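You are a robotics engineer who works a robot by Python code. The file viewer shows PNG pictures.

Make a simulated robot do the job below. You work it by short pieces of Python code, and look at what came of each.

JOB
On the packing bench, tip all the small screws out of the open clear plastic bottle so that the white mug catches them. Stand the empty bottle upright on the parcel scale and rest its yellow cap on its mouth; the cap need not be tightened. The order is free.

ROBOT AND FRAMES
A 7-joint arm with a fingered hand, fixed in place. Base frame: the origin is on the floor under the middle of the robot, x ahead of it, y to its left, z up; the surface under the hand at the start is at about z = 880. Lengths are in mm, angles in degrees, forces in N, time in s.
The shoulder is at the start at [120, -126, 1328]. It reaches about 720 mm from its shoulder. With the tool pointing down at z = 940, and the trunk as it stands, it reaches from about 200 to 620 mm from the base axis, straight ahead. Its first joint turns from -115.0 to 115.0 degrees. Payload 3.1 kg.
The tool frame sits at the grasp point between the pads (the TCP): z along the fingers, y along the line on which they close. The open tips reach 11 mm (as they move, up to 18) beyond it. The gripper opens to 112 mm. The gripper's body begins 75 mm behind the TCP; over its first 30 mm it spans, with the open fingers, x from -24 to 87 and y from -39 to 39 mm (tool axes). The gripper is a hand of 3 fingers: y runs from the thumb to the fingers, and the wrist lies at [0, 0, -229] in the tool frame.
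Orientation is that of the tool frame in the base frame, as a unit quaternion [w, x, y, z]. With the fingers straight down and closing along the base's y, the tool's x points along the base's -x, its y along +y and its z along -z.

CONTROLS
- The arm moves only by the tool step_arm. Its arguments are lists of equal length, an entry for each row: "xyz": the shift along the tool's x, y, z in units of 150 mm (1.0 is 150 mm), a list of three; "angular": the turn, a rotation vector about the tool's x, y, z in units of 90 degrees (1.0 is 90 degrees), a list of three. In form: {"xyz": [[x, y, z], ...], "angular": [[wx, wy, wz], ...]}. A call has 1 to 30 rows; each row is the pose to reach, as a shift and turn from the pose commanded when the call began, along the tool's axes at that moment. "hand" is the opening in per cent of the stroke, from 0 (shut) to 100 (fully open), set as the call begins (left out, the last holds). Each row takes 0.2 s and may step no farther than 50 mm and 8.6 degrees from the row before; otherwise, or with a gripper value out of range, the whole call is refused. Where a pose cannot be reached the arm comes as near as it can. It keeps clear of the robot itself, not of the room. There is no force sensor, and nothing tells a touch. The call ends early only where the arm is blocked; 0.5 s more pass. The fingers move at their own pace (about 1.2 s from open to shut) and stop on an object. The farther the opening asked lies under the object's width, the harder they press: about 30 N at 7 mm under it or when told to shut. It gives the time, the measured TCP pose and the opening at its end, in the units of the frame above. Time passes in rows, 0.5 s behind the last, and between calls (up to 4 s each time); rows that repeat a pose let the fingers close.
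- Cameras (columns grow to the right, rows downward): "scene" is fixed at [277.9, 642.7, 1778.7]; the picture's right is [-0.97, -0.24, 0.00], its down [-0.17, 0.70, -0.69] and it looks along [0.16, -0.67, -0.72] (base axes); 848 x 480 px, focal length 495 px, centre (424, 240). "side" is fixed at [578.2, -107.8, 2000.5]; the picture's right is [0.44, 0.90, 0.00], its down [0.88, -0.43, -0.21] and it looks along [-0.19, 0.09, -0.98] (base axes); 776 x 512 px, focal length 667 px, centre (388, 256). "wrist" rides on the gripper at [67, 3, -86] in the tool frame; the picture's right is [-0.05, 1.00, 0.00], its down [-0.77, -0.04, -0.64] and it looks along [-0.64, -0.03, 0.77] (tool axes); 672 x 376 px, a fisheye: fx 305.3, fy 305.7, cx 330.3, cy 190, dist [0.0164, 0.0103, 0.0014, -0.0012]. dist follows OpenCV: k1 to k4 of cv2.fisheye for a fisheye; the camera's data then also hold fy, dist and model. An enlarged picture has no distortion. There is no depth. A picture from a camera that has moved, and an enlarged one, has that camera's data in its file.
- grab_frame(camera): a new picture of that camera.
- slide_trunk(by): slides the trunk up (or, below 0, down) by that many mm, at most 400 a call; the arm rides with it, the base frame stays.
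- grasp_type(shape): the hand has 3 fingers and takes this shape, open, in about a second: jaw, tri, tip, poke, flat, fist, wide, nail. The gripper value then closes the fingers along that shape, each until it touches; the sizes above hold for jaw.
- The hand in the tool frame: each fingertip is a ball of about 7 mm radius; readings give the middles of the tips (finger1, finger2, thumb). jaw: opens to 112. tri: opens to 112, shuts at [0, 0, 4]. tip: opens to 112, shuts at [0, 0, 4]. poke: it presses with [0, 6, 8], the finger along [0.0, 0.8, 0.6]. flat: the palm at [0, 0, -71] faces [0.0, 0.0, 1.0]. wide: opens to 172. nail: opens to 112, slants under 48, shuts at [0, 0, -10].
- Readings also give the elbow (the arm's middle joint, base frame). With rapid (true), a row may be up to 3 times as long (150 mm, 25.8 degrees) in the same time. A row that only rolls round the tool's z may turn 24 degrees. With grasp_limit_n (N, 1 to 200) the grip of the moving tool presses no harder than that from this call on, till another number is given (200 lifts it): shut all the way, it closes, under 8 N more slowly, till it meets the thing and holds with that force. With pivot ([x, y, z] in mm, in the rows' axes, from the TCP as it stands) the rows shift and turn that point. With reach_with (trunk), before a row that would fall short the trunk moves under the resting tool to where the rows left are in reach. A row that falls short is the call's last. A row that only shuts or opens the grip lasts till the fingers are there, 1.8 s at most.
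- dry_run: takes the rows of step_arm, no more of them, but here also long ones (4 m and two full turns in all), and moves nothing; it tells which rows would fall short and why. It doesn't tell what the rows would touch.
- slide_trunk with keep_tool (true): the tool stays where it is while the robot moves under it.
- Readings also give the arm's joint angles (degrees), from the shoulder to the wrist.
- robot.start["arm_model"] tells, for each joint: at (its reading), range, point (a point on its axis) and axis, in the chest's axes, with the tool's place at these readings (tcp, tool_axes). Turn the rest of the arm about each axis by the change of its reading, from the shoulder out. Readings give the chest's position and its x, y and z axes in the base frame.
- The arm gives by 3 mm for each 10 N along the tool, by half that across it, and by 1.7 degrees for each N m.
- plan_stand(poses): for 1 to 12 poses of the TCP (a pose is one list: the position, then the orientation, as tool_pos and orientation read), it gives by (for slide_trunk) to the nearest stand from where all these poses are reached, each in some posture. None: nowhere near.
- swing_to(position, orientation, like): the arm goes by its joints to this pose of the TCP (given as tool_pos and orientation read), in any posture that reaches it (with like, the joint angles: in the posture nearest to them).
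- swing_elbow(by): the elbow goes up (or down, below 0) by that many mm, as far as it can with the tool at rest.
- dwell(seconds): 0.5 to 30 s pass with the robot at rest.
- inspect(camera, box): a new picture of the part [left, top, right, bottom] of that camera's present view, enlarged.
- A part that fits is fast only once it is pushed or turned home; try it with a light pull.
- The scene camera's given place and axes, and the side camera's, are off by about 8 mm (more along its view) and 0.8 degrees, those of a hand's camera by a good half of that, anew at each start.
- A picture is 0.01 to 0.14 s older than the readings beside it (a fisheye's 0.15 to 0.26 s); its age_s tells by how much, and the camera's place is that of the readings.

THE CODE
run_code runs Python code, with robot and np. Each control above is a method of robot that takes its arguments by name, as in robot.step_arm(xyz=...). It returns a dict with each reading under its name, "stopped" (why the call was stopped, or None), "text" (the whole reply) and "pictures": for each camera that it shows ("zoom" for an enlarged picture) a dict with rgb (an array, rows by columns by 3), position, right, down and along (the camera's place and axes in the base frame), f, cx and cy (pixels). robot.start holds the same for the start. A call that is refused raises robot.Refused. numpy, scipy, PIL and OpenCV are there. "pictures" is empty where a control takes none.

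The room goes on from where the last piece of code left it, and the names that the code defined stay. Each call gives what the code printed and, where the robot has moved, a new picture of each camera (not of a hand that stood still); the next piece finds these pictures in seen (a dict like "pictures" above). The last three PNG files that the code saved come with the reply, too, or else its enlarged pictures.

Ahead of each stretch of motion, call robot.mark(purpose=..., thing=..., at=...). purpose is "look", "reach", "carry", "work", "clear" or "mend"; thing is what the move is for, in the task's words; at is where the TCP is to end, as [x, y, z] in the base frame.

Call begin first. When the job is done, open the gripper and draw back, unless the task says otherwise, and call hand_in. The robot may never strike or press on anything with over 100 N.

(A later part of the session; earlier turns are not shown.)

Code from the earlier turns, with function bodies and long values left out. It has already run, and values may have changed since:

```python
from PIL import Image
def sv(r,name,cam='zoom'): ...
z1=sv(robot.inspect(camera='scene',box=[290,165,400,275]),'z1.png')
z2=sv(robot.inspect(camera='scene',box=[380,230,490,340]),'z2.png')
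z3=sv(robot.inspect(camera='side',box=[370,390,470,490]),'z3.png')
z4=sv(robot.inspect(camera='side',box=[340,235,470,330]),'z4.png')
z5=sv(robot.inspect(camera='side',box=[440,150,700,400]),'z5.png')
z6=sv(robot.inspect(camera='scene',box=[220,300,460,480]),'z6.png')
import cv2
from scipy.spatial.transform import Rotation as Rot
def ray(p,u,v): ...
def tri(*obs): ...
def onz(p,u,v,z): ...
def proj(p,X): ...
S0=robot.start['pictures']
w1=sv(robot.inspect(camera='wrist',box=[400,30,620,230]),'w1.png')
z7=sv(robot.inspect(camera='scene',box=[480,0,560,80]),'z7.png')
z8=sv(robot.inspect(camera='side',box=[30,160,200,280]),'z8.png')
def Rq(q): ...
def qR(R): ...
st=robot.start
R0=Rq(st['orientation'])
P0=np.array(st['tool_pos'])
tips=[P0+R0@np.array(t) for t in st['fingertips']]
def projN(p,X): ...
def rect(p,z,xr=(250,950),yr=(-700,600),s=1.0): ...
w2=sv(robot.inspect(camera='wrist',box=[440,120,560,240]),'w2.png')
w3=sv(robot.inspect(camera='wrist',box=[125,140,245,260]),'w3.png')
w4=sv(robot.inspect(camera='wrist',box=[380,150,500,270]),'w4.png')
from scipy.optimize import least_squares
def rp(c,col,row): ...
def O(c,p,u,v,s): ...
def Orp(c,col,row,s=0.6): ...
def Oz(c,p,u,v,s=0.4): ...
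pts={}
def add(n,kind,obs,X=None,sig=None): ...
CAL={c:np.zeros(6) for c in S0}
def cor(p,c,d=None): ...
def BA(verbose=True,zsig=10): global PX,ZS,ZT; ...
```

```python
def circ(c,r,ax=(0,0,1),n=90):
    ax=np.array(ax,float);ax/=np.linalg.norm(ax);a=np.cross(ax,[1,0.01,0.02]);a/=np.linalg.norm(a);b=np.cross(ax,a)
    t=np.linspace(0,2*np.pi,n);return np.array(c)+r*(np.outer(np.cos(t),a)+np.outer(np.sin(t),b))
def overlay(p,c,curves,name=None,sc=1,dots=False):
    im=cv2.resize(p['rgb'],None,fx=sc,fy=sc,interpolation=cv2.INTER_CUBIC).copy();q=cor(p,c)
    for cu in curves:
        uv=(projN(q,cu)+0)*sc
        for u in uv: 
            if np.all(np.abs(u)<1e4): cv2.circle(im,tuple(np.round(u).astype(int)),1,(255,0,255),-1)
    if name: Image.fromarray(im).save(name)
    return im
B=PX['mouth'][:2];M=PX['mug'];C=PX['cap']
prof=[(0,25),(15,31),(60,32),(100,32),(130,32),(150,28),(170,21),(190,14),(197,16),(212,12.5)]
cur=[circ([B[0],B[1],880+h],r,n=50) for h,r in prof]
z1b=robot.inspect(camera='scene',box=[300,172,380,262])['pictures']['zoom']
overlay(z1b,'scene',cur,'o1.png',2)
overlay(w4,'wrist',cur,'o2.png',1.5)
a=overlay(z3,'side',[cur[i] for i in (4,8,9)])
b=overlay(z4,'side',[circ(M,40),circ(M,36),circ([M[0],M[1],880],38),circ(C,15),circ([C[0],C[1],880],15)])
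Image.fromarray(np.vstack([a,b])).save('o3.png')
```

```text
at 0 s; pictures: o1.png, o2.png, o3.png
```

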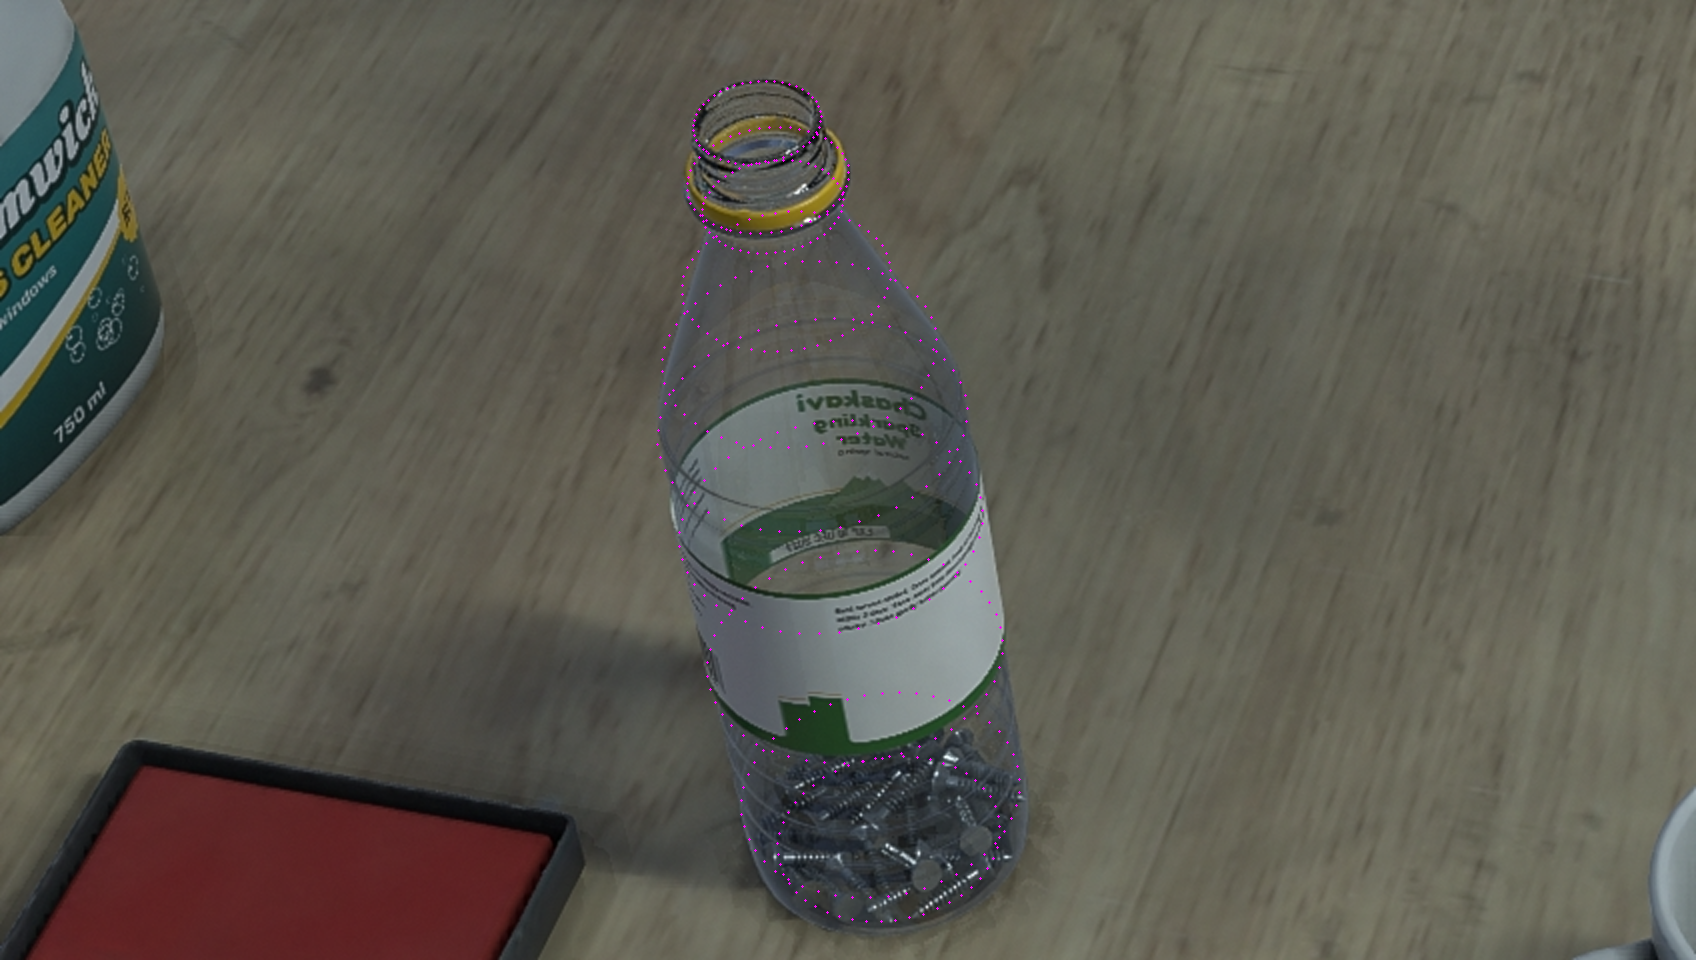

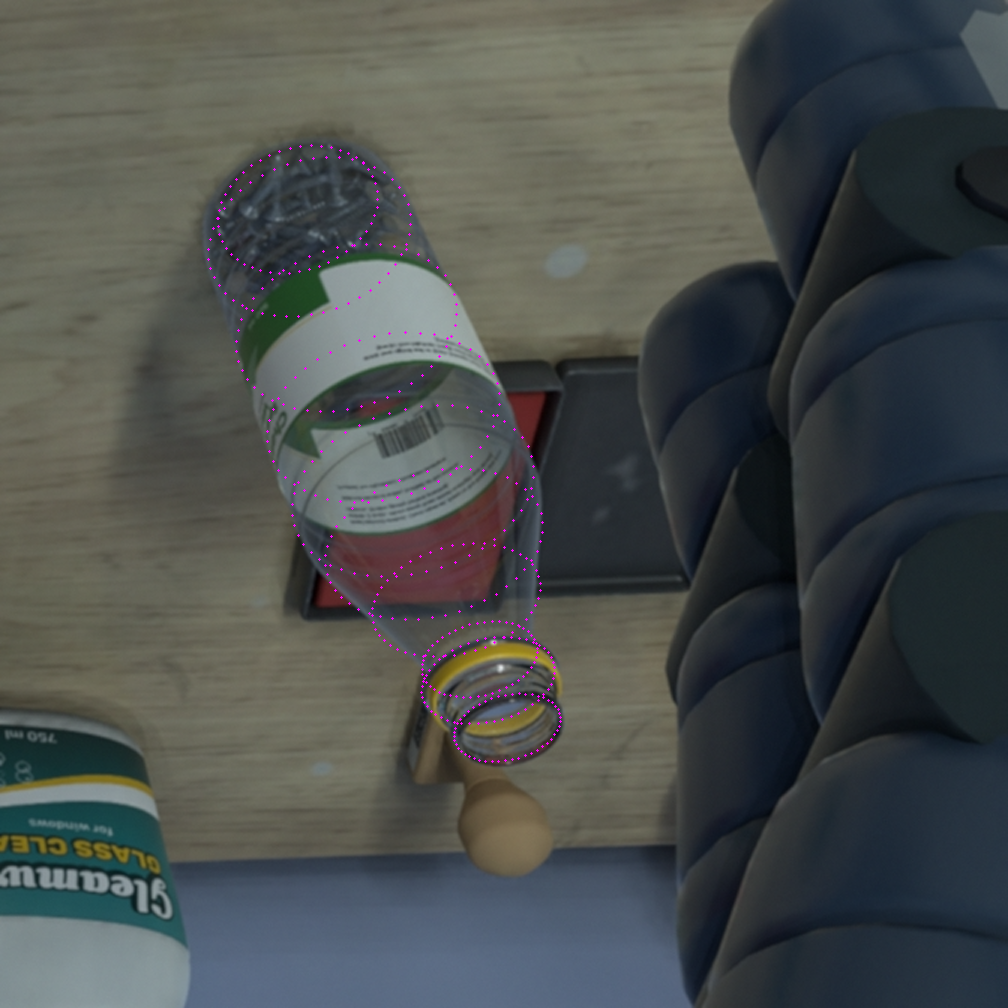

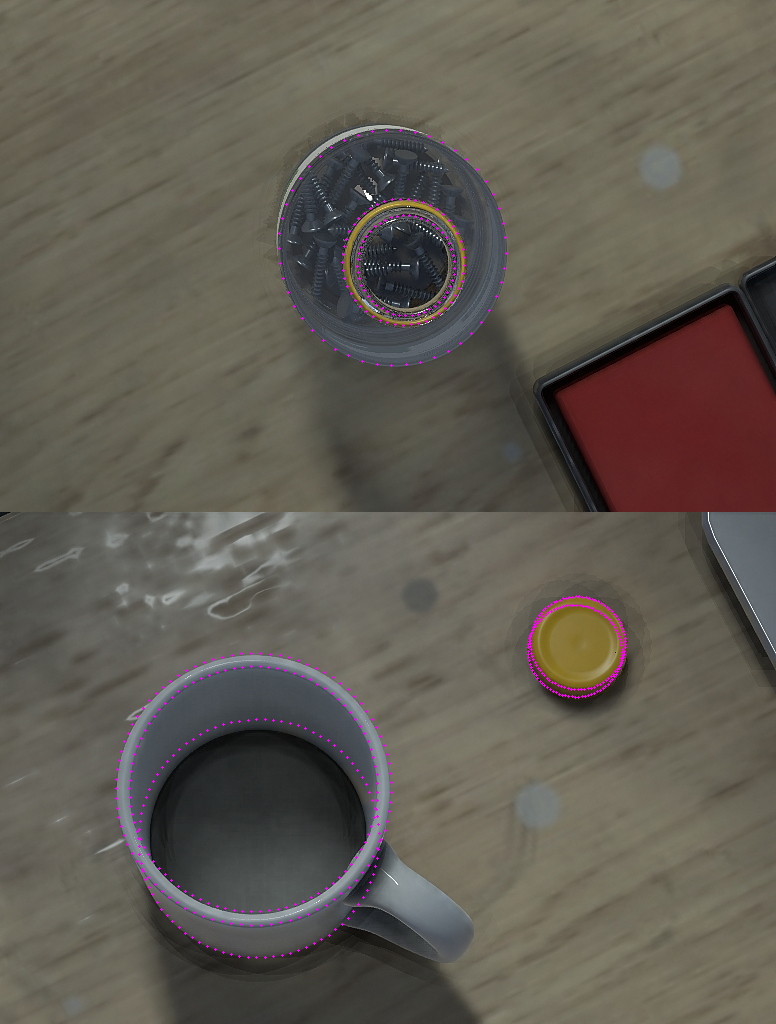

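```python
AM=st['arm_model'];at=np.array(AM['at']);AP=np.array(AM['point']);AX=np.array(AM['axis']);AX/=np.linalg.norm(AX,axis=1)[:,None];RG=np.array(AM['range'])
TA=np.array(AM['tool_axes']).T
def fk(q,cz):
    R=np.eye(3);t=np.zeros(3);J=[]
    for i in range(7):
        J.append(R@AP[i]+t)
        Ri=Rot.from_rotvec(AX[i]*np.radians(q[i]-at[i])).as_matrix()
        t=R@(AP[i]-Ri@AP[i])+t;R=R@Ri
    o=np.array([0.4,-0.5,cz])
    return R@np.array(AM['tcp'])+t+o,R@TA,np.array(J)+o
def ik(P,R,cz,q0,w=0.02):
    def f(q):
        p,r,_=fk(q,cz)
        return np.concatenate([p-P,np.degrees(Rot.from_matrix(r@R.T).as_rotvec())*4,w*(q-q0)])
    s=least_squares(f,np.clip(q0,RG[:,0]+.1,RG[:,1]-.1),bounds=(RG[:,0],RG[:,1]))
    return s.x,np.linalg.norm(s.fun[:6])
def Rside(phi,roll=0,pitch=0):
    # tool z horizontal at azimuth phi (pitched down by pitch), tool x up; roll about the horizontal approach axis
    a=np.array([np.cos(np.radians(phi)),np.sin(np.radians(phi)),0]);x=np.array([0,0,1.]);y=np.cross(a,x)
    R=np.stack([x,y,a],1)
    return R@Rot.from_euler('z',roll,degrees=True).as_matrix()@Rot.from_euler('y',-pitch,degrees=True).as_matrix()
print(Rside(60,0,20))
print('chest corners',tri((cor(S0['scene'],'scene'),580,309),(cor(S0['side'],'side'),441,22)), tri((cor(S0['scene'],'scene'),583,260),(cor(S0['side'],'side'),396,30)))
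for cz in (1250,1150,1100):
  for phi in (30,45,60,75):
    for flip in (0,180):
        out=[]
        for q0 in ([30,-20,50,90,0,-40,0],[30,-20,50,90,90,60,-90],[30,-20,50,90,-90,60,90]):
            q,e=ik(np.array([B[0],B[1],975]),Rside(phi,flip),cz,np.array(q0,float));out.append((np.round(q).astype(int).tolist(),round(e)))
        print(cz,phi,flip,out)
```

```text
[[ 0.17  0.87  0.47]
 [ 0.3  -0.5   0.81]
 [ 0.94  0.   -0.34]]
chest corners (array([ 154.35,  176.08, 1172.12]), [0.5, 0.5]) (array([ 156.46,  106.79, 1203.46]), [1.2, 1.2])
1250 30 0 [([41, -18, 96, 72, -53, -83, 99], 0), ([33, -7, 96, 73, 124, 84, -81], 0), ([39, -16, 96, 72, -54, -83, 99], 0)]
1250 30 180 [([48, -29, 97, 69, -50, -81, -79], 0), ([103, -97, 108, 2, 78, 31, -172], 106), ([96, -107, 122, 2, -164, 30, 76], 117)]
1250 45 0 [([38, -10, 106, 44, -75, -82, 119], 0), ([35, -6, 105, 45, 104, 82, -61], 0), ([39, -12, 106, 44, -75, -81, 119], 0)]
1250 45 180 [([42, -16, 107, 42, -74, -80, -60], 0), ([89, -78, 107, 2, 76, 49, -172], 118), ([97, -109, 120, 2, -164, 24, 73], 172)]
1250 60 0 [([32, 0, 115, 17, -90, -87, 138], 24), ([32, 0, 115, 17, 90, 87, -42], 24), ([32, 0, 115, 17, -90, -87, 138], 24)]
1250 60 180 [([32, 0, 115, 17, -90, -87, -42], 24), ([73, -56, 107, 2, 75, 67, -172], 131), ([100, -111, 114, 2, -164, 9, 66], 226)]
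1250 75 0 [([31, 0, 112, 17, -99, -92, 141], 60), ([31, 0, 112, 16, 81, 92, -39], 60), ([31, 0, 112, 17, -99, -92, 141], 60)]
1250 75 180 [([31, 0, 112, 17, -99, -92, -39], 60), ([56, -35, 107, 2, 74, 82, -172], 148), ([31, 0, 112, 16, -99, -92, -39], 60)]
1150 30 0 [([43, -22, 72, 97, -52, -83, 99], 0), ([34, -9, 72, 99, 124, 84, -82], 0), ([42, -20, 72, 97, -52, -83, 99], 0)]
1150 30 180 [([52, -35, 73, 93, -49, -81, -80], 0), ([112, -104, 100, 2, 80, 35, -172], 74), ([112, -120, 108, 2, -164, 14, 74], 116)]
1150 45 0 [([43, -17, 78, 77, -73, -82, 114], 0), ([38, -10, 78, 78, 105, 83, -67], 0), ([45, -19, 78, 76, -72, -82, 114], 0)]
1150 45 180 [([51, -28, 79, 74, -71, -80, -64], 0), ([96, -83, 100, 2, 79, 54, -172], 83), ([112, -120, 104, 2, -164, 4, 70], 170)]
1150 60 0 [([37, -7, 91, 43, -90, -90, 135], 0), ([36, -6, 91, 43, 90, 90, -45], 0), ([39, -10, 92, 42, -89, -89, 136], 0)]
1150 60 180 [([42, -14, 93, 41, -89, -89, -43], 0), ([76, -58, 100, 2, 79, 73, -172], 94), ([50, -24, 96, 33, -87, -87, -39], 0)]
1150 75 0 [([31, 0, 102, 17, -97, -99, 151], 30), ([31, 0, 102, 17, 83, 99, -29], 30), ([31, 0, 102, 17, -97, -99, 151], 30)]
1150 75 180 [([31, 0, 102, 17, -97, -99, -29], 30), ([52, -28, 100, 2, 79, 91, -172], 107), ([31, 0, 102, 17, -97, -99, -29], 30)]
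1100 30 0 [([45, -24, 61, 104, -52, -81, 102], 0), ([35, -10, 60, 106, 124, 82, -79], 0), ([44, -23, 61, 104, -52, -81, 102], 0)]
1100 30 180 [([53, -35, 62, 101, -49, -78, -77], 0), ([112, -103, 96, 2, 81, 38, -172], 58), ([96, -109, 67, 77, -164, 51, 80], 127)]
1100 45 0 [([44, -18, 67, 85, -73, -81, 116], 0), ([39, -11, 67, 87, 105, 82, -64], 0), ([46, -21, 67, 85, -72, -81, 117], 0)]
1100 45 180 [([52, -29, 68, 82, -71, -79, -62], 0), ([98, -84, 96, 2, 81, 56, -172], 66), ([79, -62, 78, 58, -69, -71, -50], 0)]
1100 60 0 [([39, -10, 79, 57, -89, -89, 134], 0), ([37, -8, 79, 57, 90, 90, -46], 0), ([42, -14, 79, 56, -89, -89, 135], 0)]
1100 60 180 [([46, -19, 80, 54, -88, -88, -44], 0), ([76, -58, 96, 2, 81, 75, -172], 75), ([58, -34, 85, 43, -86, -85, -38], 0)]
1100 75 0 [([31, 0, 97, 17, -96, -101, 156], 19), ([31, 0, 97, 17, 84, 101, -24], 19), ([31, 0, 97, 17, -96, -101, 156], 19)]
1100 75 180 [([31, 0, 97, 17, -96, -101, -24], 19), ([49, -23, 97, 2, 82, 95, -172], 86), ([31, 0, 97, 17, -96, -101, -24], 19)]
at 0 s; pictures: none, as the robot has not moved
```

```python
HG=90;DZ=-6;PHI=42
BP=np.array([(0,26),(6,31),(15,32),(130,32),(140,31),(150,27.5),(170,20.5),(188,13.5),(193,13.5),(194,16.7),(200,16),(201,13.7),(210,13.7),(212,12.6)])
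hh=np.arange(0,212.1,2.);rr=np.interp(hh,BP[:,0],BP[:,1])
def clear_mug(mouth,u):
    rim=circ(M,37.7,n=120)-mouth
    h=212+rim@u;r=np.linalg.norm(rim-np.outer(rim@u,u),axis=1)
    d=np.sqrt((h[:,None]-hh)**2+(r[:,None]-rr)**2).min(1)
    ins=(h>0)&(h<212)&(r<np.interp(h,hh,rr))
    return np.where(ins,-d,d).min()-2
def pour_mouth(th,cl=7,phi=PHI):
    d=np.array([-np.sin(np.radians(phi)),np.cos(np.radians(phi)),0]);u=Rside(phi,-th)[:,0]
    s=np.interp(th,[90,120,150,180],[-12,-8,-3,0])
    for z in np.arange(60,-21,-0.5):
        if clear_mug(M+s*d+[0,0,z],u)<cl: break
    return M+s*d+[0,0,z+.5],s,z
mouth_t=np.array([212-HG,0,DZ])
cz=1230
q=np.array([40,-14,100,55,-70,-82,115.])
Rg=Rside(PHI);Pg=np.array([B[0],B[1],880+HG])-Rg@[0,0,DZ]
Ppre=Pg-Rg[:,2]*110
for n,P in (('pre',Ppre),('grasp',Pg)):
    q,e=ik(P,Rg,cz,q);print(n,P,q.round(),round(e,1))
for th in (80,90,100,110,120,135,150,165,180):
    m,s,z=pour_mouth(th);R=Rside(PHI,-th);P=m-R@mouth_t
    q,e=ik(P,R,cz,q);print(th,s,z,P,q.round(),round(e,1),fk(q,cz)[2][[1,3,5]].round().tolist())
for ph in (42,30):
    R=Rside(ph);P=np.array([535,245,905+HG])-R@[0,0,DZ]
    q2,e=ik(P,R,cz,np.array([0,-20,80,90,-30,-70,100.]));print('scale',P,q2.round(),e,fk(q2,cz)[2][[1,3,5]].round().tolist())
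Rd=Rq([0,0,1,0])
for P in ([409,68,888],[535,245,1150]):
    q3,e=ik(np.array(P,float),Rot.from_euler('z',180,degrees=True).as_matrix()@Rd,cz,np.array([0,-20,60,90,0,60,90.]));print(P,q3.round(),e)
```

```text
pre [ 573.29 -163.88  970.  ] [ 52. -13.  95.  68. -81. -87. 107.] 0.0
grasp [655.03 -90.27 970.  ] [ 40. -14.  98.  57. -70. -81. 113.] 0.0
80 -12.0 30.5 [ 512.36 -142.92  984.66] [ 65. -28.  87.  91. -79. -90.  13.] 0.0 [[118.0, -127.0, 1210.0], [307.0, -270.0, 1210.0], [342.0, -296.0, 985.0]]
90 -12.0 23.5 [ 513.6  -144.3   998.84] [ 67. -30.  84.  93. -79. -89.   3.] 0.0 [[115.0, -128.0, 1210.0], [306.0, -270.0, 1224.0], [344.0, -297.0, 999.0]]
100 -10.666666666666666 19.5 [ 511.47 -141.93 1016.03] [ 68. -33.  79.  98. -78. -89.  -7.] 0.0 [[112.0, -130.0, 1210.0], [305.0, -268.0, 1241.0], [341.0, -295.0, 1016.0]]
110 -9.333333333333334 16.0 [ 506.9  -136.85 1033.07] [ 70. -35.  75. 103. -77. -90. -18.] 0.0 [[108.0, -131.0, 1210.0], [302.0, -266.0, 1259.0], [337.0, -290.0, 1033.0]]
120 -8.0 12.0 [ 499.99 -129.18 1048.34] [ 72. -38.  71. 108. -76. -90. -29.] 0.0 [[104.0, -133.0, 1210.0], [299.0, -261.0, 1275.0], [330.0, -282.0, 1048.0]]
135 -5.5 3.5 [ 485.35 -112.91 1065.11] [ 74. -43.  67. 116. -73. -91. -47.] 0.0 [[97.0, -135.0, 1210.0], [294.0, -253.0, 1293.0], [315.0, -266.0, 1065.0]]
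150 -3.0 -11.5 [ 466.77  -92.28 1069.5 ] [ 77. -49.  65. 122. -70. -92. -67.] 0.0 [[91.0, -136.0, 1210.0], [292.0, -243.0, 1299.0], [297.0, -245.0, 1069.0]]
165 -1.5 -20.5 [ 446.07  -69.3  1072.69] [ 80. -56.  64. 128. -66. -95. -87.] 0.0 [[85.0, -137.0, 1210.0], [292.0, -229.0, 1302.0], [276.0, -222.0, 1073.0]]
180 0.0 -20.5 [ 423.94  -44.72 1076.84] [  83.  -64.   64.  134.  -62.  -99. -106.] 0.0 [[78.0, -138.0, 1210.0], [293.0, -211.0, 1303.0], [254.0, -198.0, 1077.0]]
scale [539.46 249.01 995.  ] [  -2.  -26.   84.  116.  -15. -109.   85.] 0.009072090314540503 [[200.0, 6.0, 1210.0], [410.0, 118.0, 1220.0], [369.0, 96.0, 995.0]]
scale [540.2 248.  995. ] [ -13.  -22.   85.  118.    6. -113.   92.] 0.011496660712716043 [[196.0, 31.0, 1210.0], [391.0, 168.0, 1217.0], [342.0, 134.0, 995.0]]
[409, 68, 888] [ 18. -45.  53. 126.  14.   0. 103.] 0.030692728850923917
[535, 245, 1150] [-15. -17.  38.  65.   0.  77. 122.] 0.009357622540171116
at 0 s; pictures: none, as the robot has not moved
```

```python
DT=-175
q,e=ik(Ppre+[0,0,-DT],Rg,1347.8,np.array([52,-13,85,78,-81,-87,107.]));qpre=q;print(q.round(),e)
for s in np.linspace(0,1,11):
    p,r,J=fk(at+(q-at)*s,1347.8);print(round(s,1),p.round(),r[:,2],J[5].round())
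for cz in (1173,):
  for ph in (42,48):
    R=Rside(ph);P=np.array([540,245,905+HG])-R@[0,0,DZ]
    q2,e=ik(P,R,cz,np.array([0,-20,80,90,-30,-70,100.]));print('scale',P,q2.round(),e,fk(q2,cz)[2][[1,3,5]].round().tolist())
  q=qpre
  for th in (90,135,165,180):
    m,s,z=pour_mouth(th);R=Rside(PHI,-th);P=m-R@mouth_t
    q,e=ik(P,R,cz,q);print(th,P,q.round(),round(e,1))
print(robot.plan_stand(poses=[list(Pg)+qR(Rg),list(Ppre)+qR(Rg),list(P)+qR(R),[540,245,995]+qR(Rg)])['text'])
```

```text
[ 53. -14.  80.  84. -81. -88. 105.] 0.0023927060856732364
0.0 [ 308. -287. 1345.] [ 0. -0. -1.] [ 308. -287. 1574.]
0.1 [ 348. -354. 1321.] [ 0.06 -0.21 -0.98] [ 335. -305. 1544.]
0.2 [ 394. -410. 1301.] [ 0.15 -0.39 -0.91] [ 360. -321. 1509.]
0.3 [ 446. -448. 1282.] [ 0.28 -0.5  -0.82] [ 381. -334. 1470.]
0.4 [ 501. -463. 1261.] [ 0.45 -0.52 -0.73] [ 398. -344. 1428.]
0.5 [ 554. -453. 1237.] [ 0.62 -0.45 -0.64] [ 411. -349. 1382.]
0.6 [ 598. -418. 1209.] [ 0.78 -0.29 -0.55] [ 420. -351. 1335.]
0.7 [ 625. -363. 1181.] [ 0.88 -0.06 -0.46] [ 423. -349. 1287.]
0.8 [ 631. -295. 1158.] [ 0.91  0.21 -0.35] [ 422. -342. 1239.]
0.9 [ 612. -225. 1145.] [ 0.86  0.47 -0.2 ] [ 415. -332. 1191.]
1.0 [ 573. -164. 1145.] [0.74 0.67 0.  ] [ 403. -317. 1145.]
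scale [544.46 249.01 995.  ] [  -1.  -27.   70.  127.  -15. -107.   86.] 0.010005930434838755 [[200.0, 3.0, 1153.0], [405.0, 113.0, 1222.0], [374.0, 96.0, 995.0]]
scale [544.01 249.46 995.  ] [   3.  -28.   70.  124.  -24. -103.   84.] 0.008961691894916399 [[200.0, -8.0, 1153.0], [411.0, 89.0, 1224.0], [391.0, 79.0, 995.0]]
90 [ 513.6  -144.3   998.84] [ 66. -30.  70. 106. -79. -89.   4.] 0.0
135 [ 485.35 -112.91 1065.11] [ 73. -42.  53. 125. -74. -89. -42.] 0.0
165 [ 446.07  -69.3  1072.69] [ 78. -54.  49. 138. -67. -93. -81.] 0.0
180 [ 423.94  -44.72 1076.84] [  81.  -62.   48.  144.  -62.  -96. -101.] 0.0
by: -300.0
at 0 s; pictures: scene, wrist, side
```

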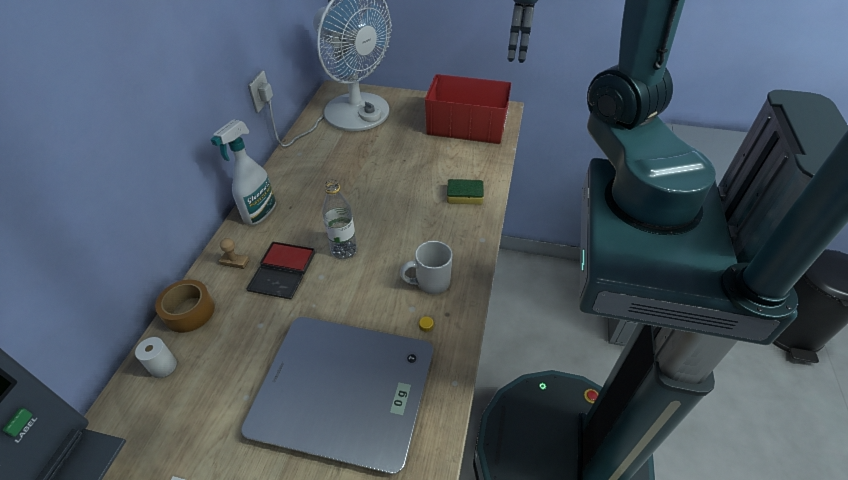

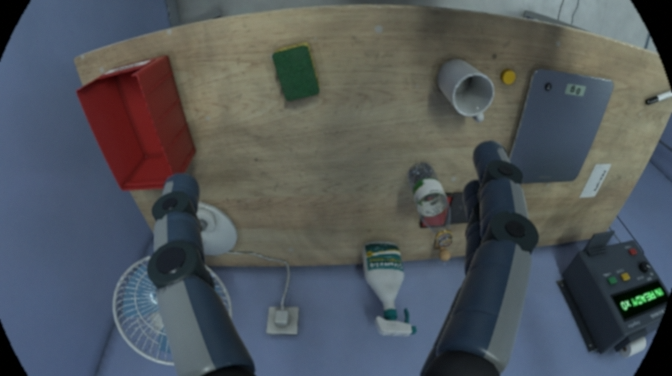

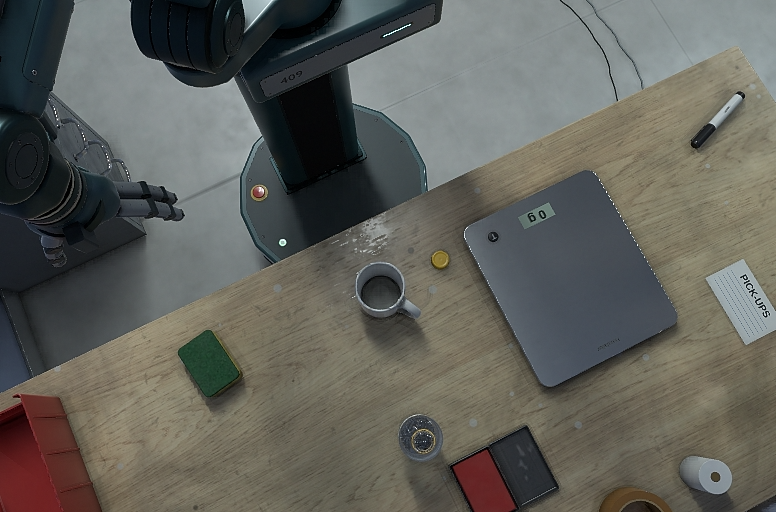

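```python
def ps(*pp): return robot.plan_stand(poses=[[float(v) for v in P]+qR(R) for P,R in pp])['by']
print('grasp',ps((Pg,Rg)),'pre',ps((Ppre,Rg)))
for th in (90,135,150,165,180):
    m,s,z=pour_mouth(th);R=Rside(PHI,-th);P=m-R@mouth_t;print(th,ps((P,R)))
for ph in (35,42,50,58):
  for xy in ((540,245),(565,245)):
    print('scale',ph,xy,ps(([*xy,995],Rside(ph))))
sc=cor(S0['scene'],'scene');wr=cor(S0['wrist'],'wrist');sd=cor(S0['side'],'side')
print('fan base',onz(sc,356,113,890),'hub',tri((sc,366,40),(wr,168,300)))
print('fan rim', [onz(sc,392,40,z).round() for z in (1100,1150,1200)])
```

```text
grasp -300.0 pre -200.0
90 -100.0
135 0.0
150 0.0
165 0.0
180 0.0
scale 35 (540, 245) -200.0
scale 35 (565, 245) -200.0
scale 42 (540, 245) -200.0
scale 42 (565, 245) -200.0
scale 50 (540, 245) -200.0
scale 50 (565, 245) -200.0
scale 58 (540, 245) -200.0
scale 58 (565, 245) -200.0
fan base [ 804.32 -652.55  890.  ] hub (array([ 745.08, -642.44, 1146.59]), [6.5, 6.5])
fan rim [array([ 698., -739., 1100.]), array([ 667., -637., 1150.]), array([ 636., -535., 1200.])]
at 0 s; pictures: scene, wrist, side
```

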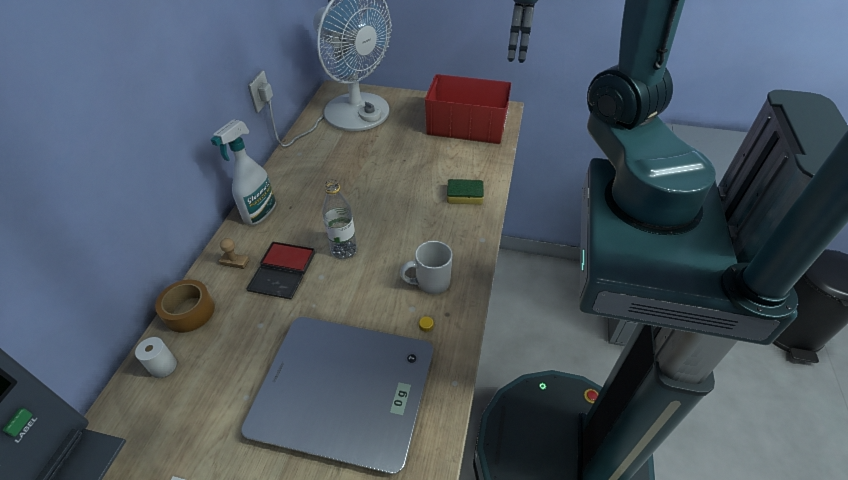

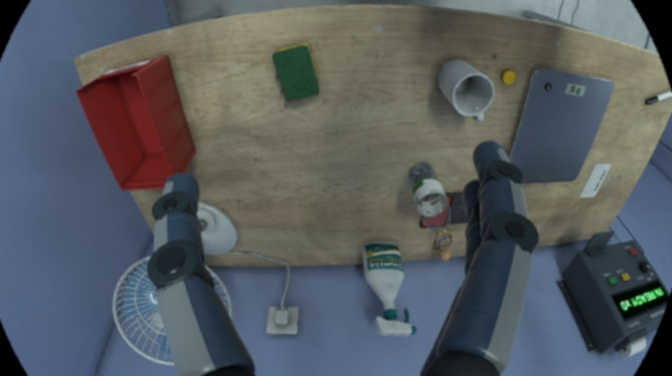

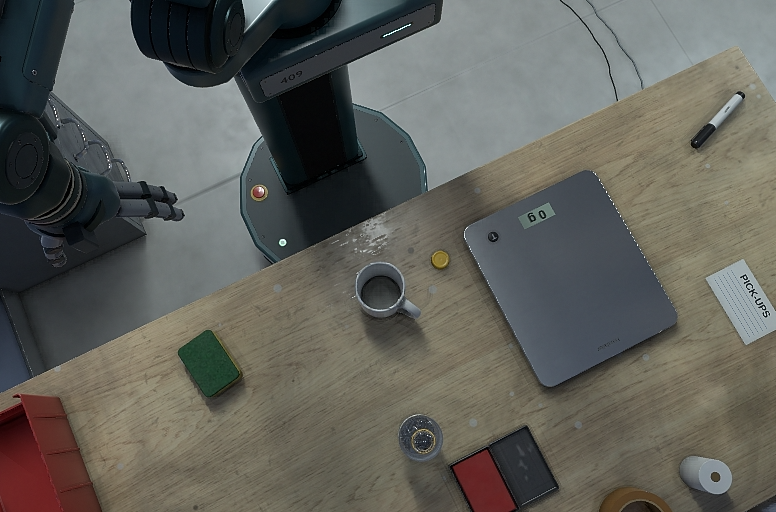

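```python
DT=-200
qpre,e=ik(Ppre+[0,0,-DT],Rg,1347.8,qpre)
robot.mark(purpose='reach',thing='clear plastic bottle',at=[float(v) for v in Pg])
r=robot.swing_to(position=[float(v) for v in Ppre+[0,0,-DT]],orientation=qR(Rg),like=[float(v) for v in qpre])
print(r['text'])
CP,CR=Ppre+[0,0,-DT],Rg.copy()   # commanded pose
def rows(poses,P0=None,R0=None):
    P0=CP if P0 is None else P0;R0=CR if R0 is None else R0
    xyz=[(R0.T@(np.array(P)-P0)/150).tolist() for P,R in poses]
    ang=[(np.degrees(Rot.from_matrix(R0.T@R).as_rotvec())/90).tolist() for P,R in poses]
    return dict(xyz=xyz,angular=ang)
up=np.array([0,0,-DT])
seq=[(Pg+up,Rg),(Pg+up+[0,0,40],Rg)]
for th in (80,110,135,165,178):
    m,s,z=pour_mouth(th);R=Rside(PHI,-th);seq.append((m-R@mouth_t+up,R))
seq+=[(np.array([480,-60,1120])+up,Rside(PHI,-100)),(np.array([540,100,1070])+up,Rside(PHI,-20)),(np.array([545,248,1030])+up,Rg),(np.array([545,248,995])+up,Rg)]
print(robot.dry_run(**rows(seq))['text'])
```

```text
t: 4.9
tool_pos: [574.3, -164.3, 1169.8]
orientation: [-0.254, 0.66, 0.254, 0.659]
grip_width: 112.0
shape: jaw
fingertips: [[9.9, 62.1, 4.2], [-10.4, 61.4, 5.2], [-0.4, -64.0, 3.9]]
joint angles: [53.0, -14.5, 74.1, 90.3, -80.8, -87.3, 105.3]
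elbow: [328.2, -258.9, 1382.0]
trunk travel left (down, up): [-925.0, 65.0]
chest position: [1.5, -0.6, 1347.5]
chest axes: [[1.0, 0.0, -0.0014], [0.0, 1.0, 0.001], [0.0014, -0.001, 1.0]]
every row is in reach
fingertips at the last pose, as now bent (base frame): [[590.0, 205.0, 1205.0], [590.0, 205.0, 1185.0], [505.0, 298.0, 1195.0]]
at 5 s; pictures: scene, wrist, side
```

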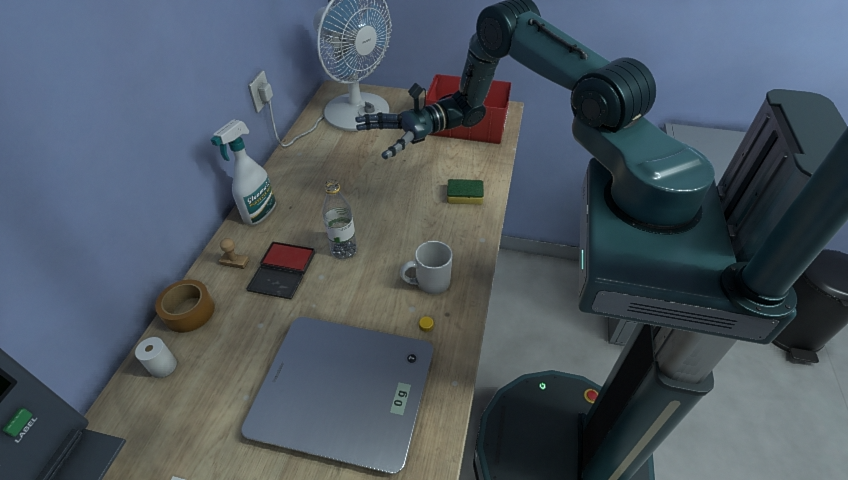

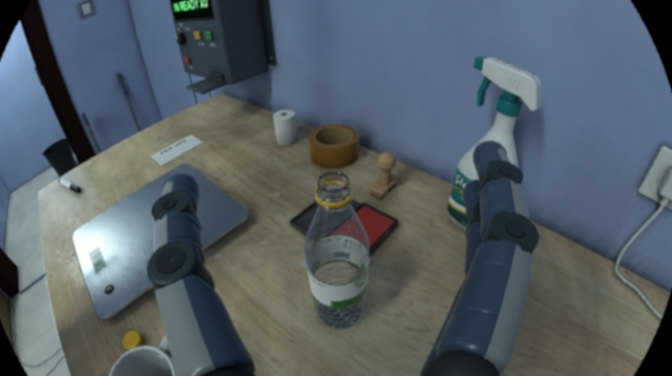

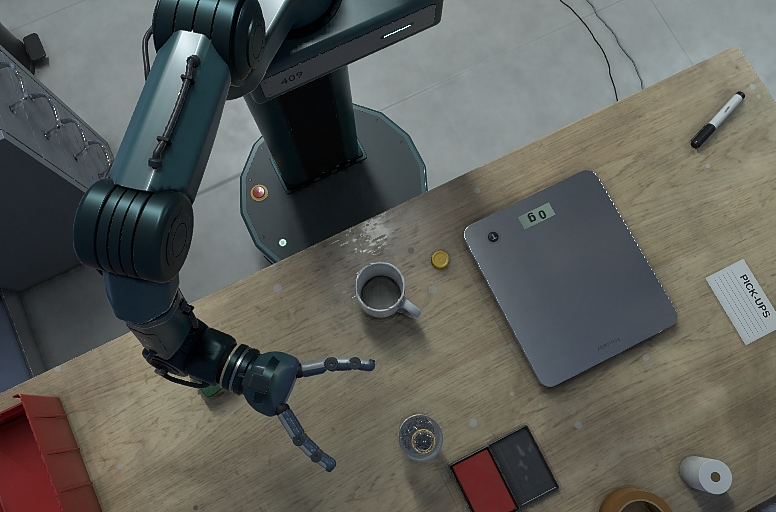

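```python
S1=seen;r1=r
a1=sv(robot.inspect(camera='scene',box=[345,70,505,170]),'a1.png')
a2=sv(robot.inspect(camera='side',box=[270,345,400,480]),'a2.png')
a3=sv(robot.inspect(camera='wrist',box=[250,160,420,335]),'a3.png')
def tipsW(r): return [np.array(r['tool_pos'])+Rq(r['orientation'])@np.array(t) for t in r['fingertips']]
t1=tipsW(r)
for t in t1: print(proj(cor(a1,'scene'),t),proj(cor(a2,'side'),t))
print(proj(cor(a3,'wrist'),PX['mouth']),proj(cor(a3,'wrist'),[*B,880]))
print('sponge',tri((sc,447,180),(sd,205,397)),tri((sc,483,180),(sd,179,348)))
```

```text
[104.68 238.  ] [367.8  454.77]
[107.9  278.49] [377.2  447.65]
[232.6  410.81] [520.74  77.63]
[329.96  76.45] [352.1  550.06]
sponge (array([ 450.93, -376.45,  906.76]), [2.8, 2.8]) (array([ 358.67, -383.05,  917.65]), [0.6, 0.6])
at 5 s; pictures: a1.png, a2.png, a3.png
```

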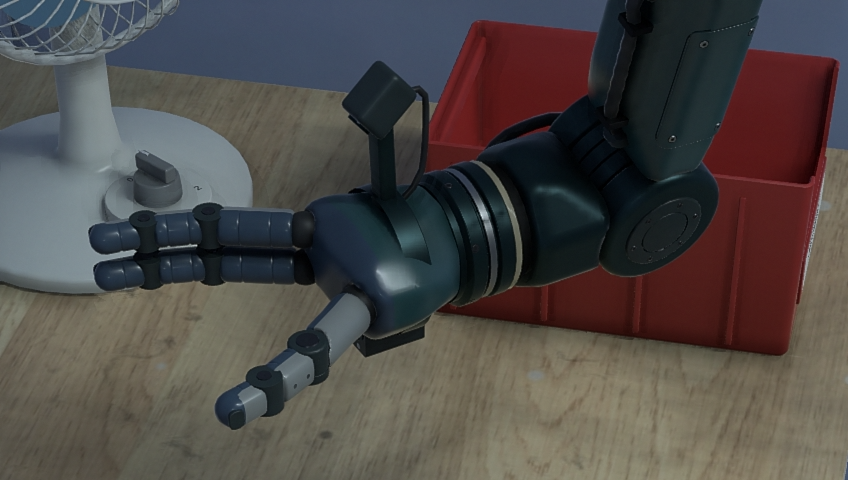

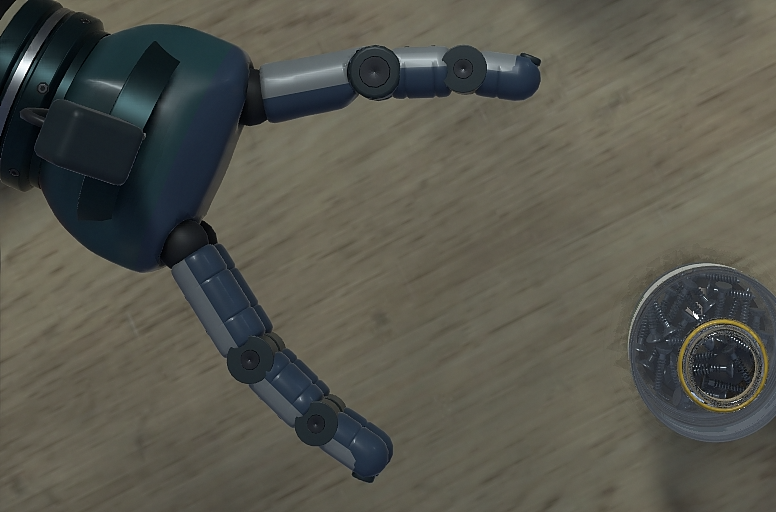

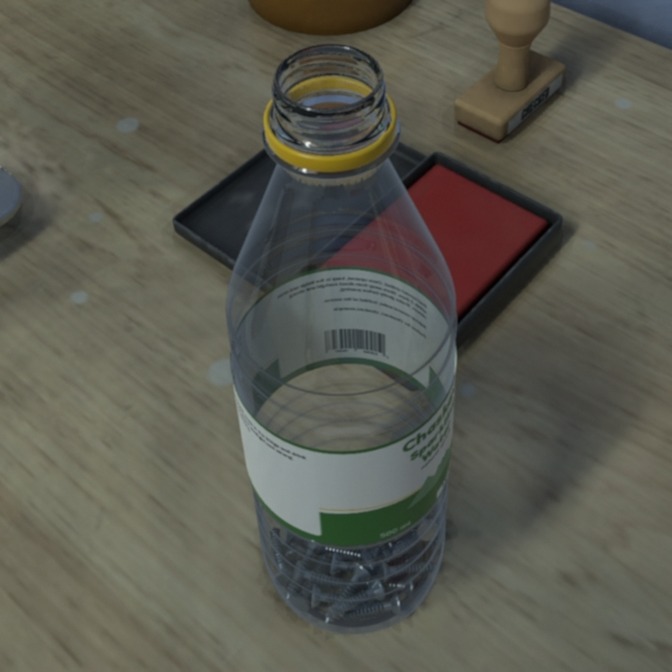

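```python
pts['mouth']['obs'].append(Oz('wrist',a3,329,80))
pts['F']['obs'].append(Oz('wrist',a3,128,125));pts['L']['obs'].append(Oz('wrist',a3,79,297))
add('f1b','k',[Oz('scene',a1,106,238),Oz('side',a2,366,455)],t1[0],1.)
add('thb','k',[Oz('scene',a1,233,408),Oz('side',a2,520,78)],t1[2],1.)
pts['T']['obs'].append(O('wrist',S1['wrist'],109,290,.7));pts['cap']['obs'].append(O('wrist',S1['wrist'],132,338,1.))
BA(False);print({n:PX[n] for n in('mouth','mug','cap')})
r=robot.slide_trunk(by=DT);print(r['text'])
CP=CP+[0,0,DT]
```

```text
{'scene': array([ 0.1 , -0.64,  8.26, -0.82,  0.37,  0.72]), 'wrist': array([-0.8 , -3.89, -6.3 , -0.07,  0.19,  0.09]), 'side': array([ 1.97,  1.26, -6.09, -0.12, -0.32, -0.14])} 879.0011566501199 903.5025001230141 sd z 1.4689511272274736 {'mouth': array([0.82, 0.74, 0.94]), 'mug': array([0.9 , 1.14, 1.68]), 'cap': array([1.  , 1.46, 1.66])}
{'mouth': array([ 651.03,  -93.83, 1091.39]), 'mug': array([419.57, -48.13, 973.74]), 'cap': array([409.82,  69.33, 890.98])}
t: 7.7
tool_pos: [573.3, -164.6, 971.7]
orientation: [-0.253, 0.661, 0.254, 0.659]
grip_width: 112.0
shape: jaw
fingertips: [[9.9, 62.1, 4.2], [-10.4, 61.4, 5.2], [-0.4, -64.0, 3.9]]
joint angles: [52.3, -13.6, 74.3, 90.1, -81.1, -87.4, 105.3]
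elbow: [331.5, -259.4, 1180.2]
trunk travel left (down, up): [-725.0, 265.0]
chest position: [2.6, -1.4, 1150.1]
chest axes: [[1.0, 0.0, -0.0013], [0.0, 1.0, 0.0009], [0.0013, -0.0009, 1.0]]
at 8 s; pictures: scene, wrist, side
```

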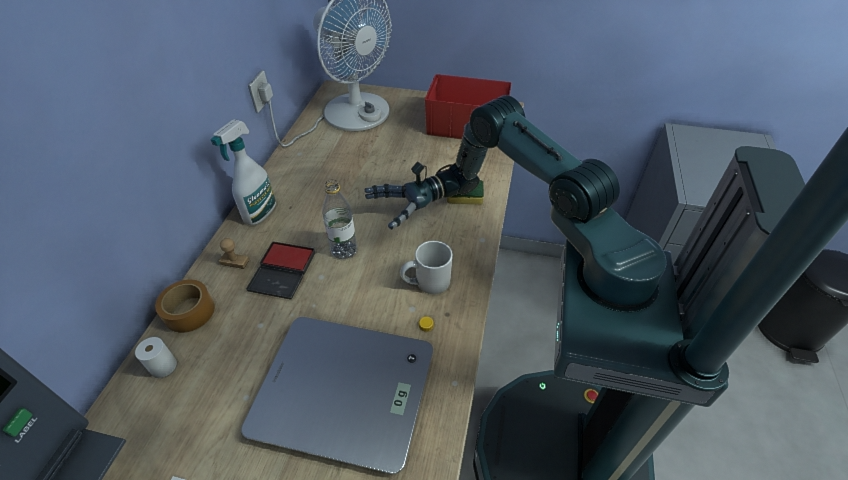

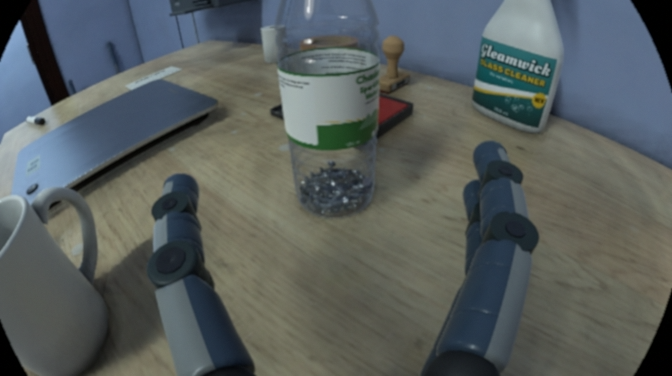

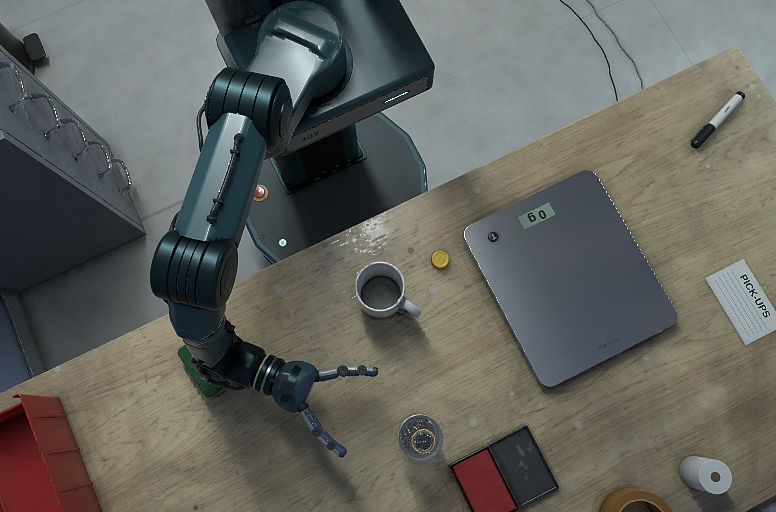

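```python
S2=seen
a4=robot.inspect(camera='wrist',box=[250,30,430,225])['pictures']['zoom']
a5=robot.inspect(camera='wrist',box=[0,60,230,290])['pictures']['zoom']
B=PX['mouth'][:2];M=PX['mug'];DZ=-8
CP=np.array(r['tool_pos']);CR=Rg.copy()
def ease(n): 
    t=np.arange(1,n+1)/n;return t*t*(3-2*t)
def lin(P0,R0,P1,R1,n,e=True):
    w=Rot.from_matrix(R0.T@R1).as_rotvec()
    return [(np.array(P0)+(np.array(P1)-P0)*s,R0@Rot.from_rotvec(w*s).as_matrix()) for s in (ease(n) if e else np.arange(1,n+1)/n)]
def go(poses,**kw):
    global CP,CR,r
    r=robot.step_arm(**rows(poses),**kw)
    CP,CR=np.array(poses[-1][0],float),poses[-1][1].copy()
    print('t',r['t'],'stopped',r['stopped'],'pos',r['tool_pos'],'err',np.array(r['tool_pos'])-CP,'rot',np.degrees(Rot.from_matrix(Rq(r['orientation'])@CR.T).as_rotvec()),'grip',r['grip_width'],'q',r['joint angles'])
    if r['stopped'] or np.linalg.norm(np.array(r['tool_pos'])-CP)>5: print(r['text'])
    return r
Pg=np.array([B[0],B[1],ZT+HG])-Rg@[0,0,DZ]
go(lin(CP,CR,Pg,Rg,7))
assert not r['stopped']
go([(CP,CR)],hand=0,grasp_limit_n=15)
print(r['fingertips'])
g1=sv(robot.inspect(camera='side',box=[350,385,480,490]),'g1.png')
g2=sv(robot.inspect(camera='scene',box=[295,165,425,270]),'g2.png')
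```

```text
t 9.7 stopped None pos [657.5, -87.0, 967.1] err [ 0.52  1.47 -1.9 ] rot [-0.03  0.08 -0.08] grip 112.0 q [40.4, -15.3, 77.7, 80.8, -68.6, -81.7, 109.9]
t 13.2 stopped None pos [657.6, -87.0, 967.0] err [ 0.62  1.47 -2.  ] rot [-0.03  0.08 -0.08] grip 49.7 q [40.4, -15.3, 77.8, 80.8, -68.6, -81.7, 109.9]
[[8.8, 31.0, 3.9], [-9.9, 30.9, 3.7], [0.4, -33.8, 3.3]]
at 13 s; pictures: scene, wrist, side, g1.png, g2.png
```

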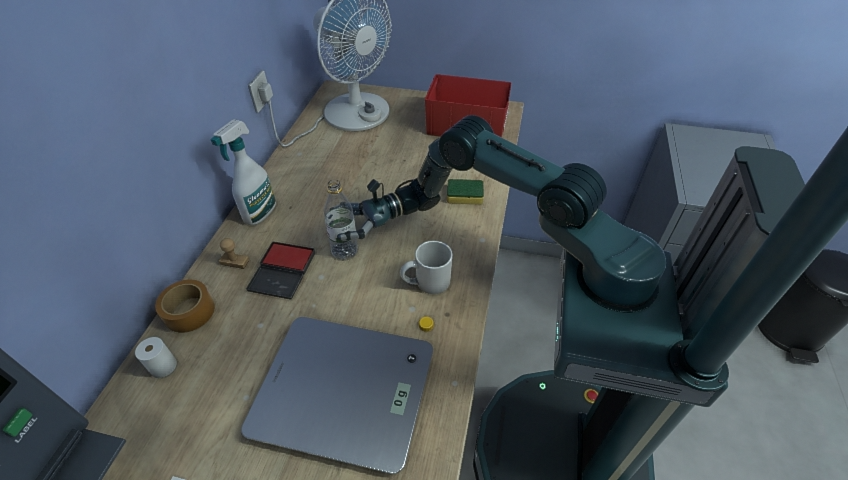

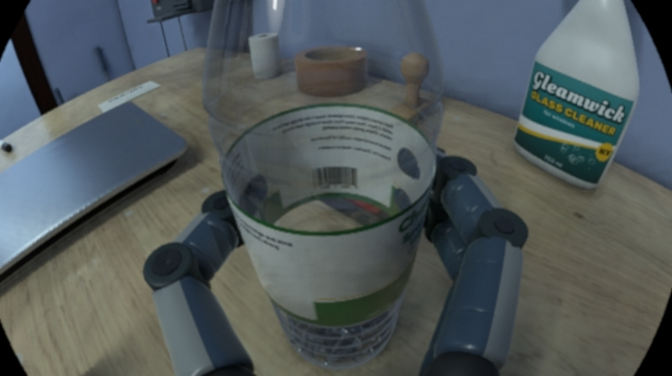

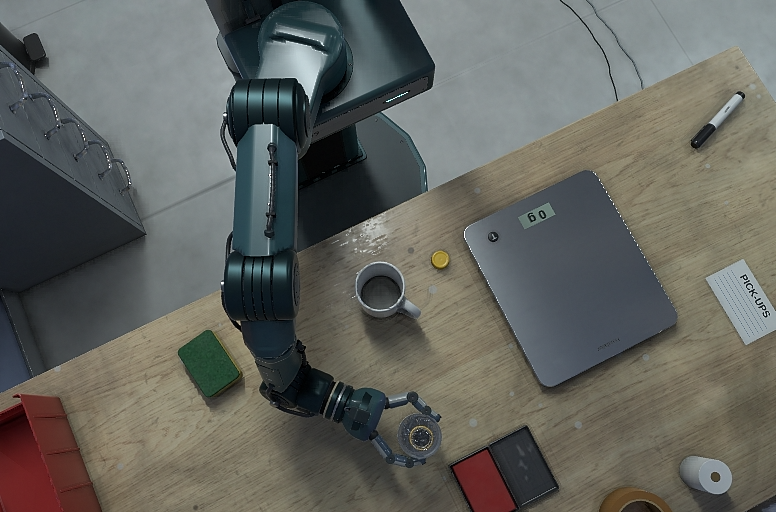

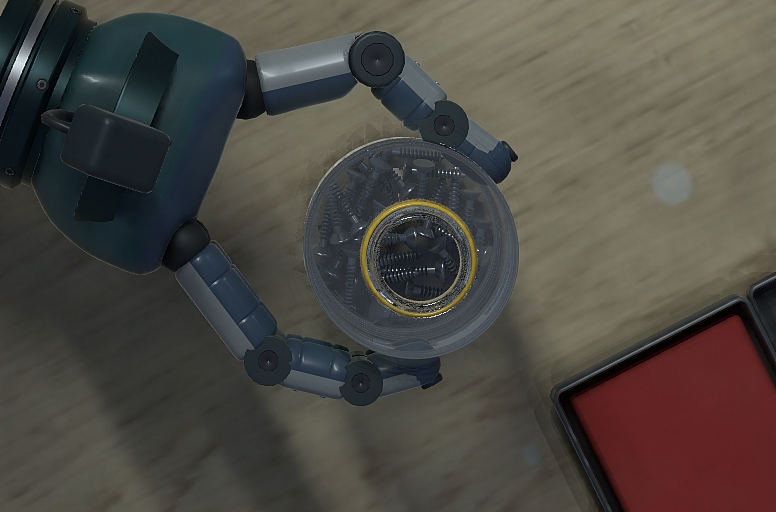

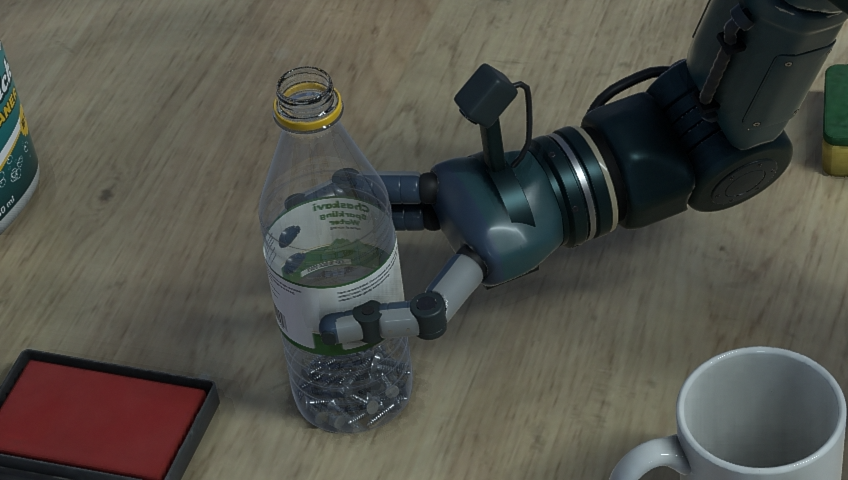

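```python
def T(*obs): return tri(*[(cor(p,c),u,v) for c,p,u,v in obs])
def totool(X,rr=None):
    rr=r if rr is None else rr
    return Rq(rr['orientation']).T@(np.array(X)-rr['tool_pos'])
m,e=T(('side',g1,420,257),('scene',g2,305,86));print(m,e,totool(m))
rg=r
def bcurves(mouth,u,hs=((0,26),(15,32),(56,32),(110,32),(195,16.5),(212,12.6))):
    return [circ(mouth-(212-h)*u,rad,u,n=50) for h,rad in hs]
cu=bcurves(m,np.array([0,0,1.]))
g3=robot.inspect(camera='scene',box=[300,172,380,262])['pictures']['zoom']
overlay(g3,'scene',cu,'o1.png',1.5)
overlay(seen['wrist'],'wrist',cu,'o2.png',2)
overlay(g1,'side',cu,'o3.png',1.5);
```

```text
[ 645.39  -93.75 1091.41] [0.1, 0.1] [124.39  -3.19 -13.76]
at 13 s; pictures: o1.png, o2.png, o3.png
```

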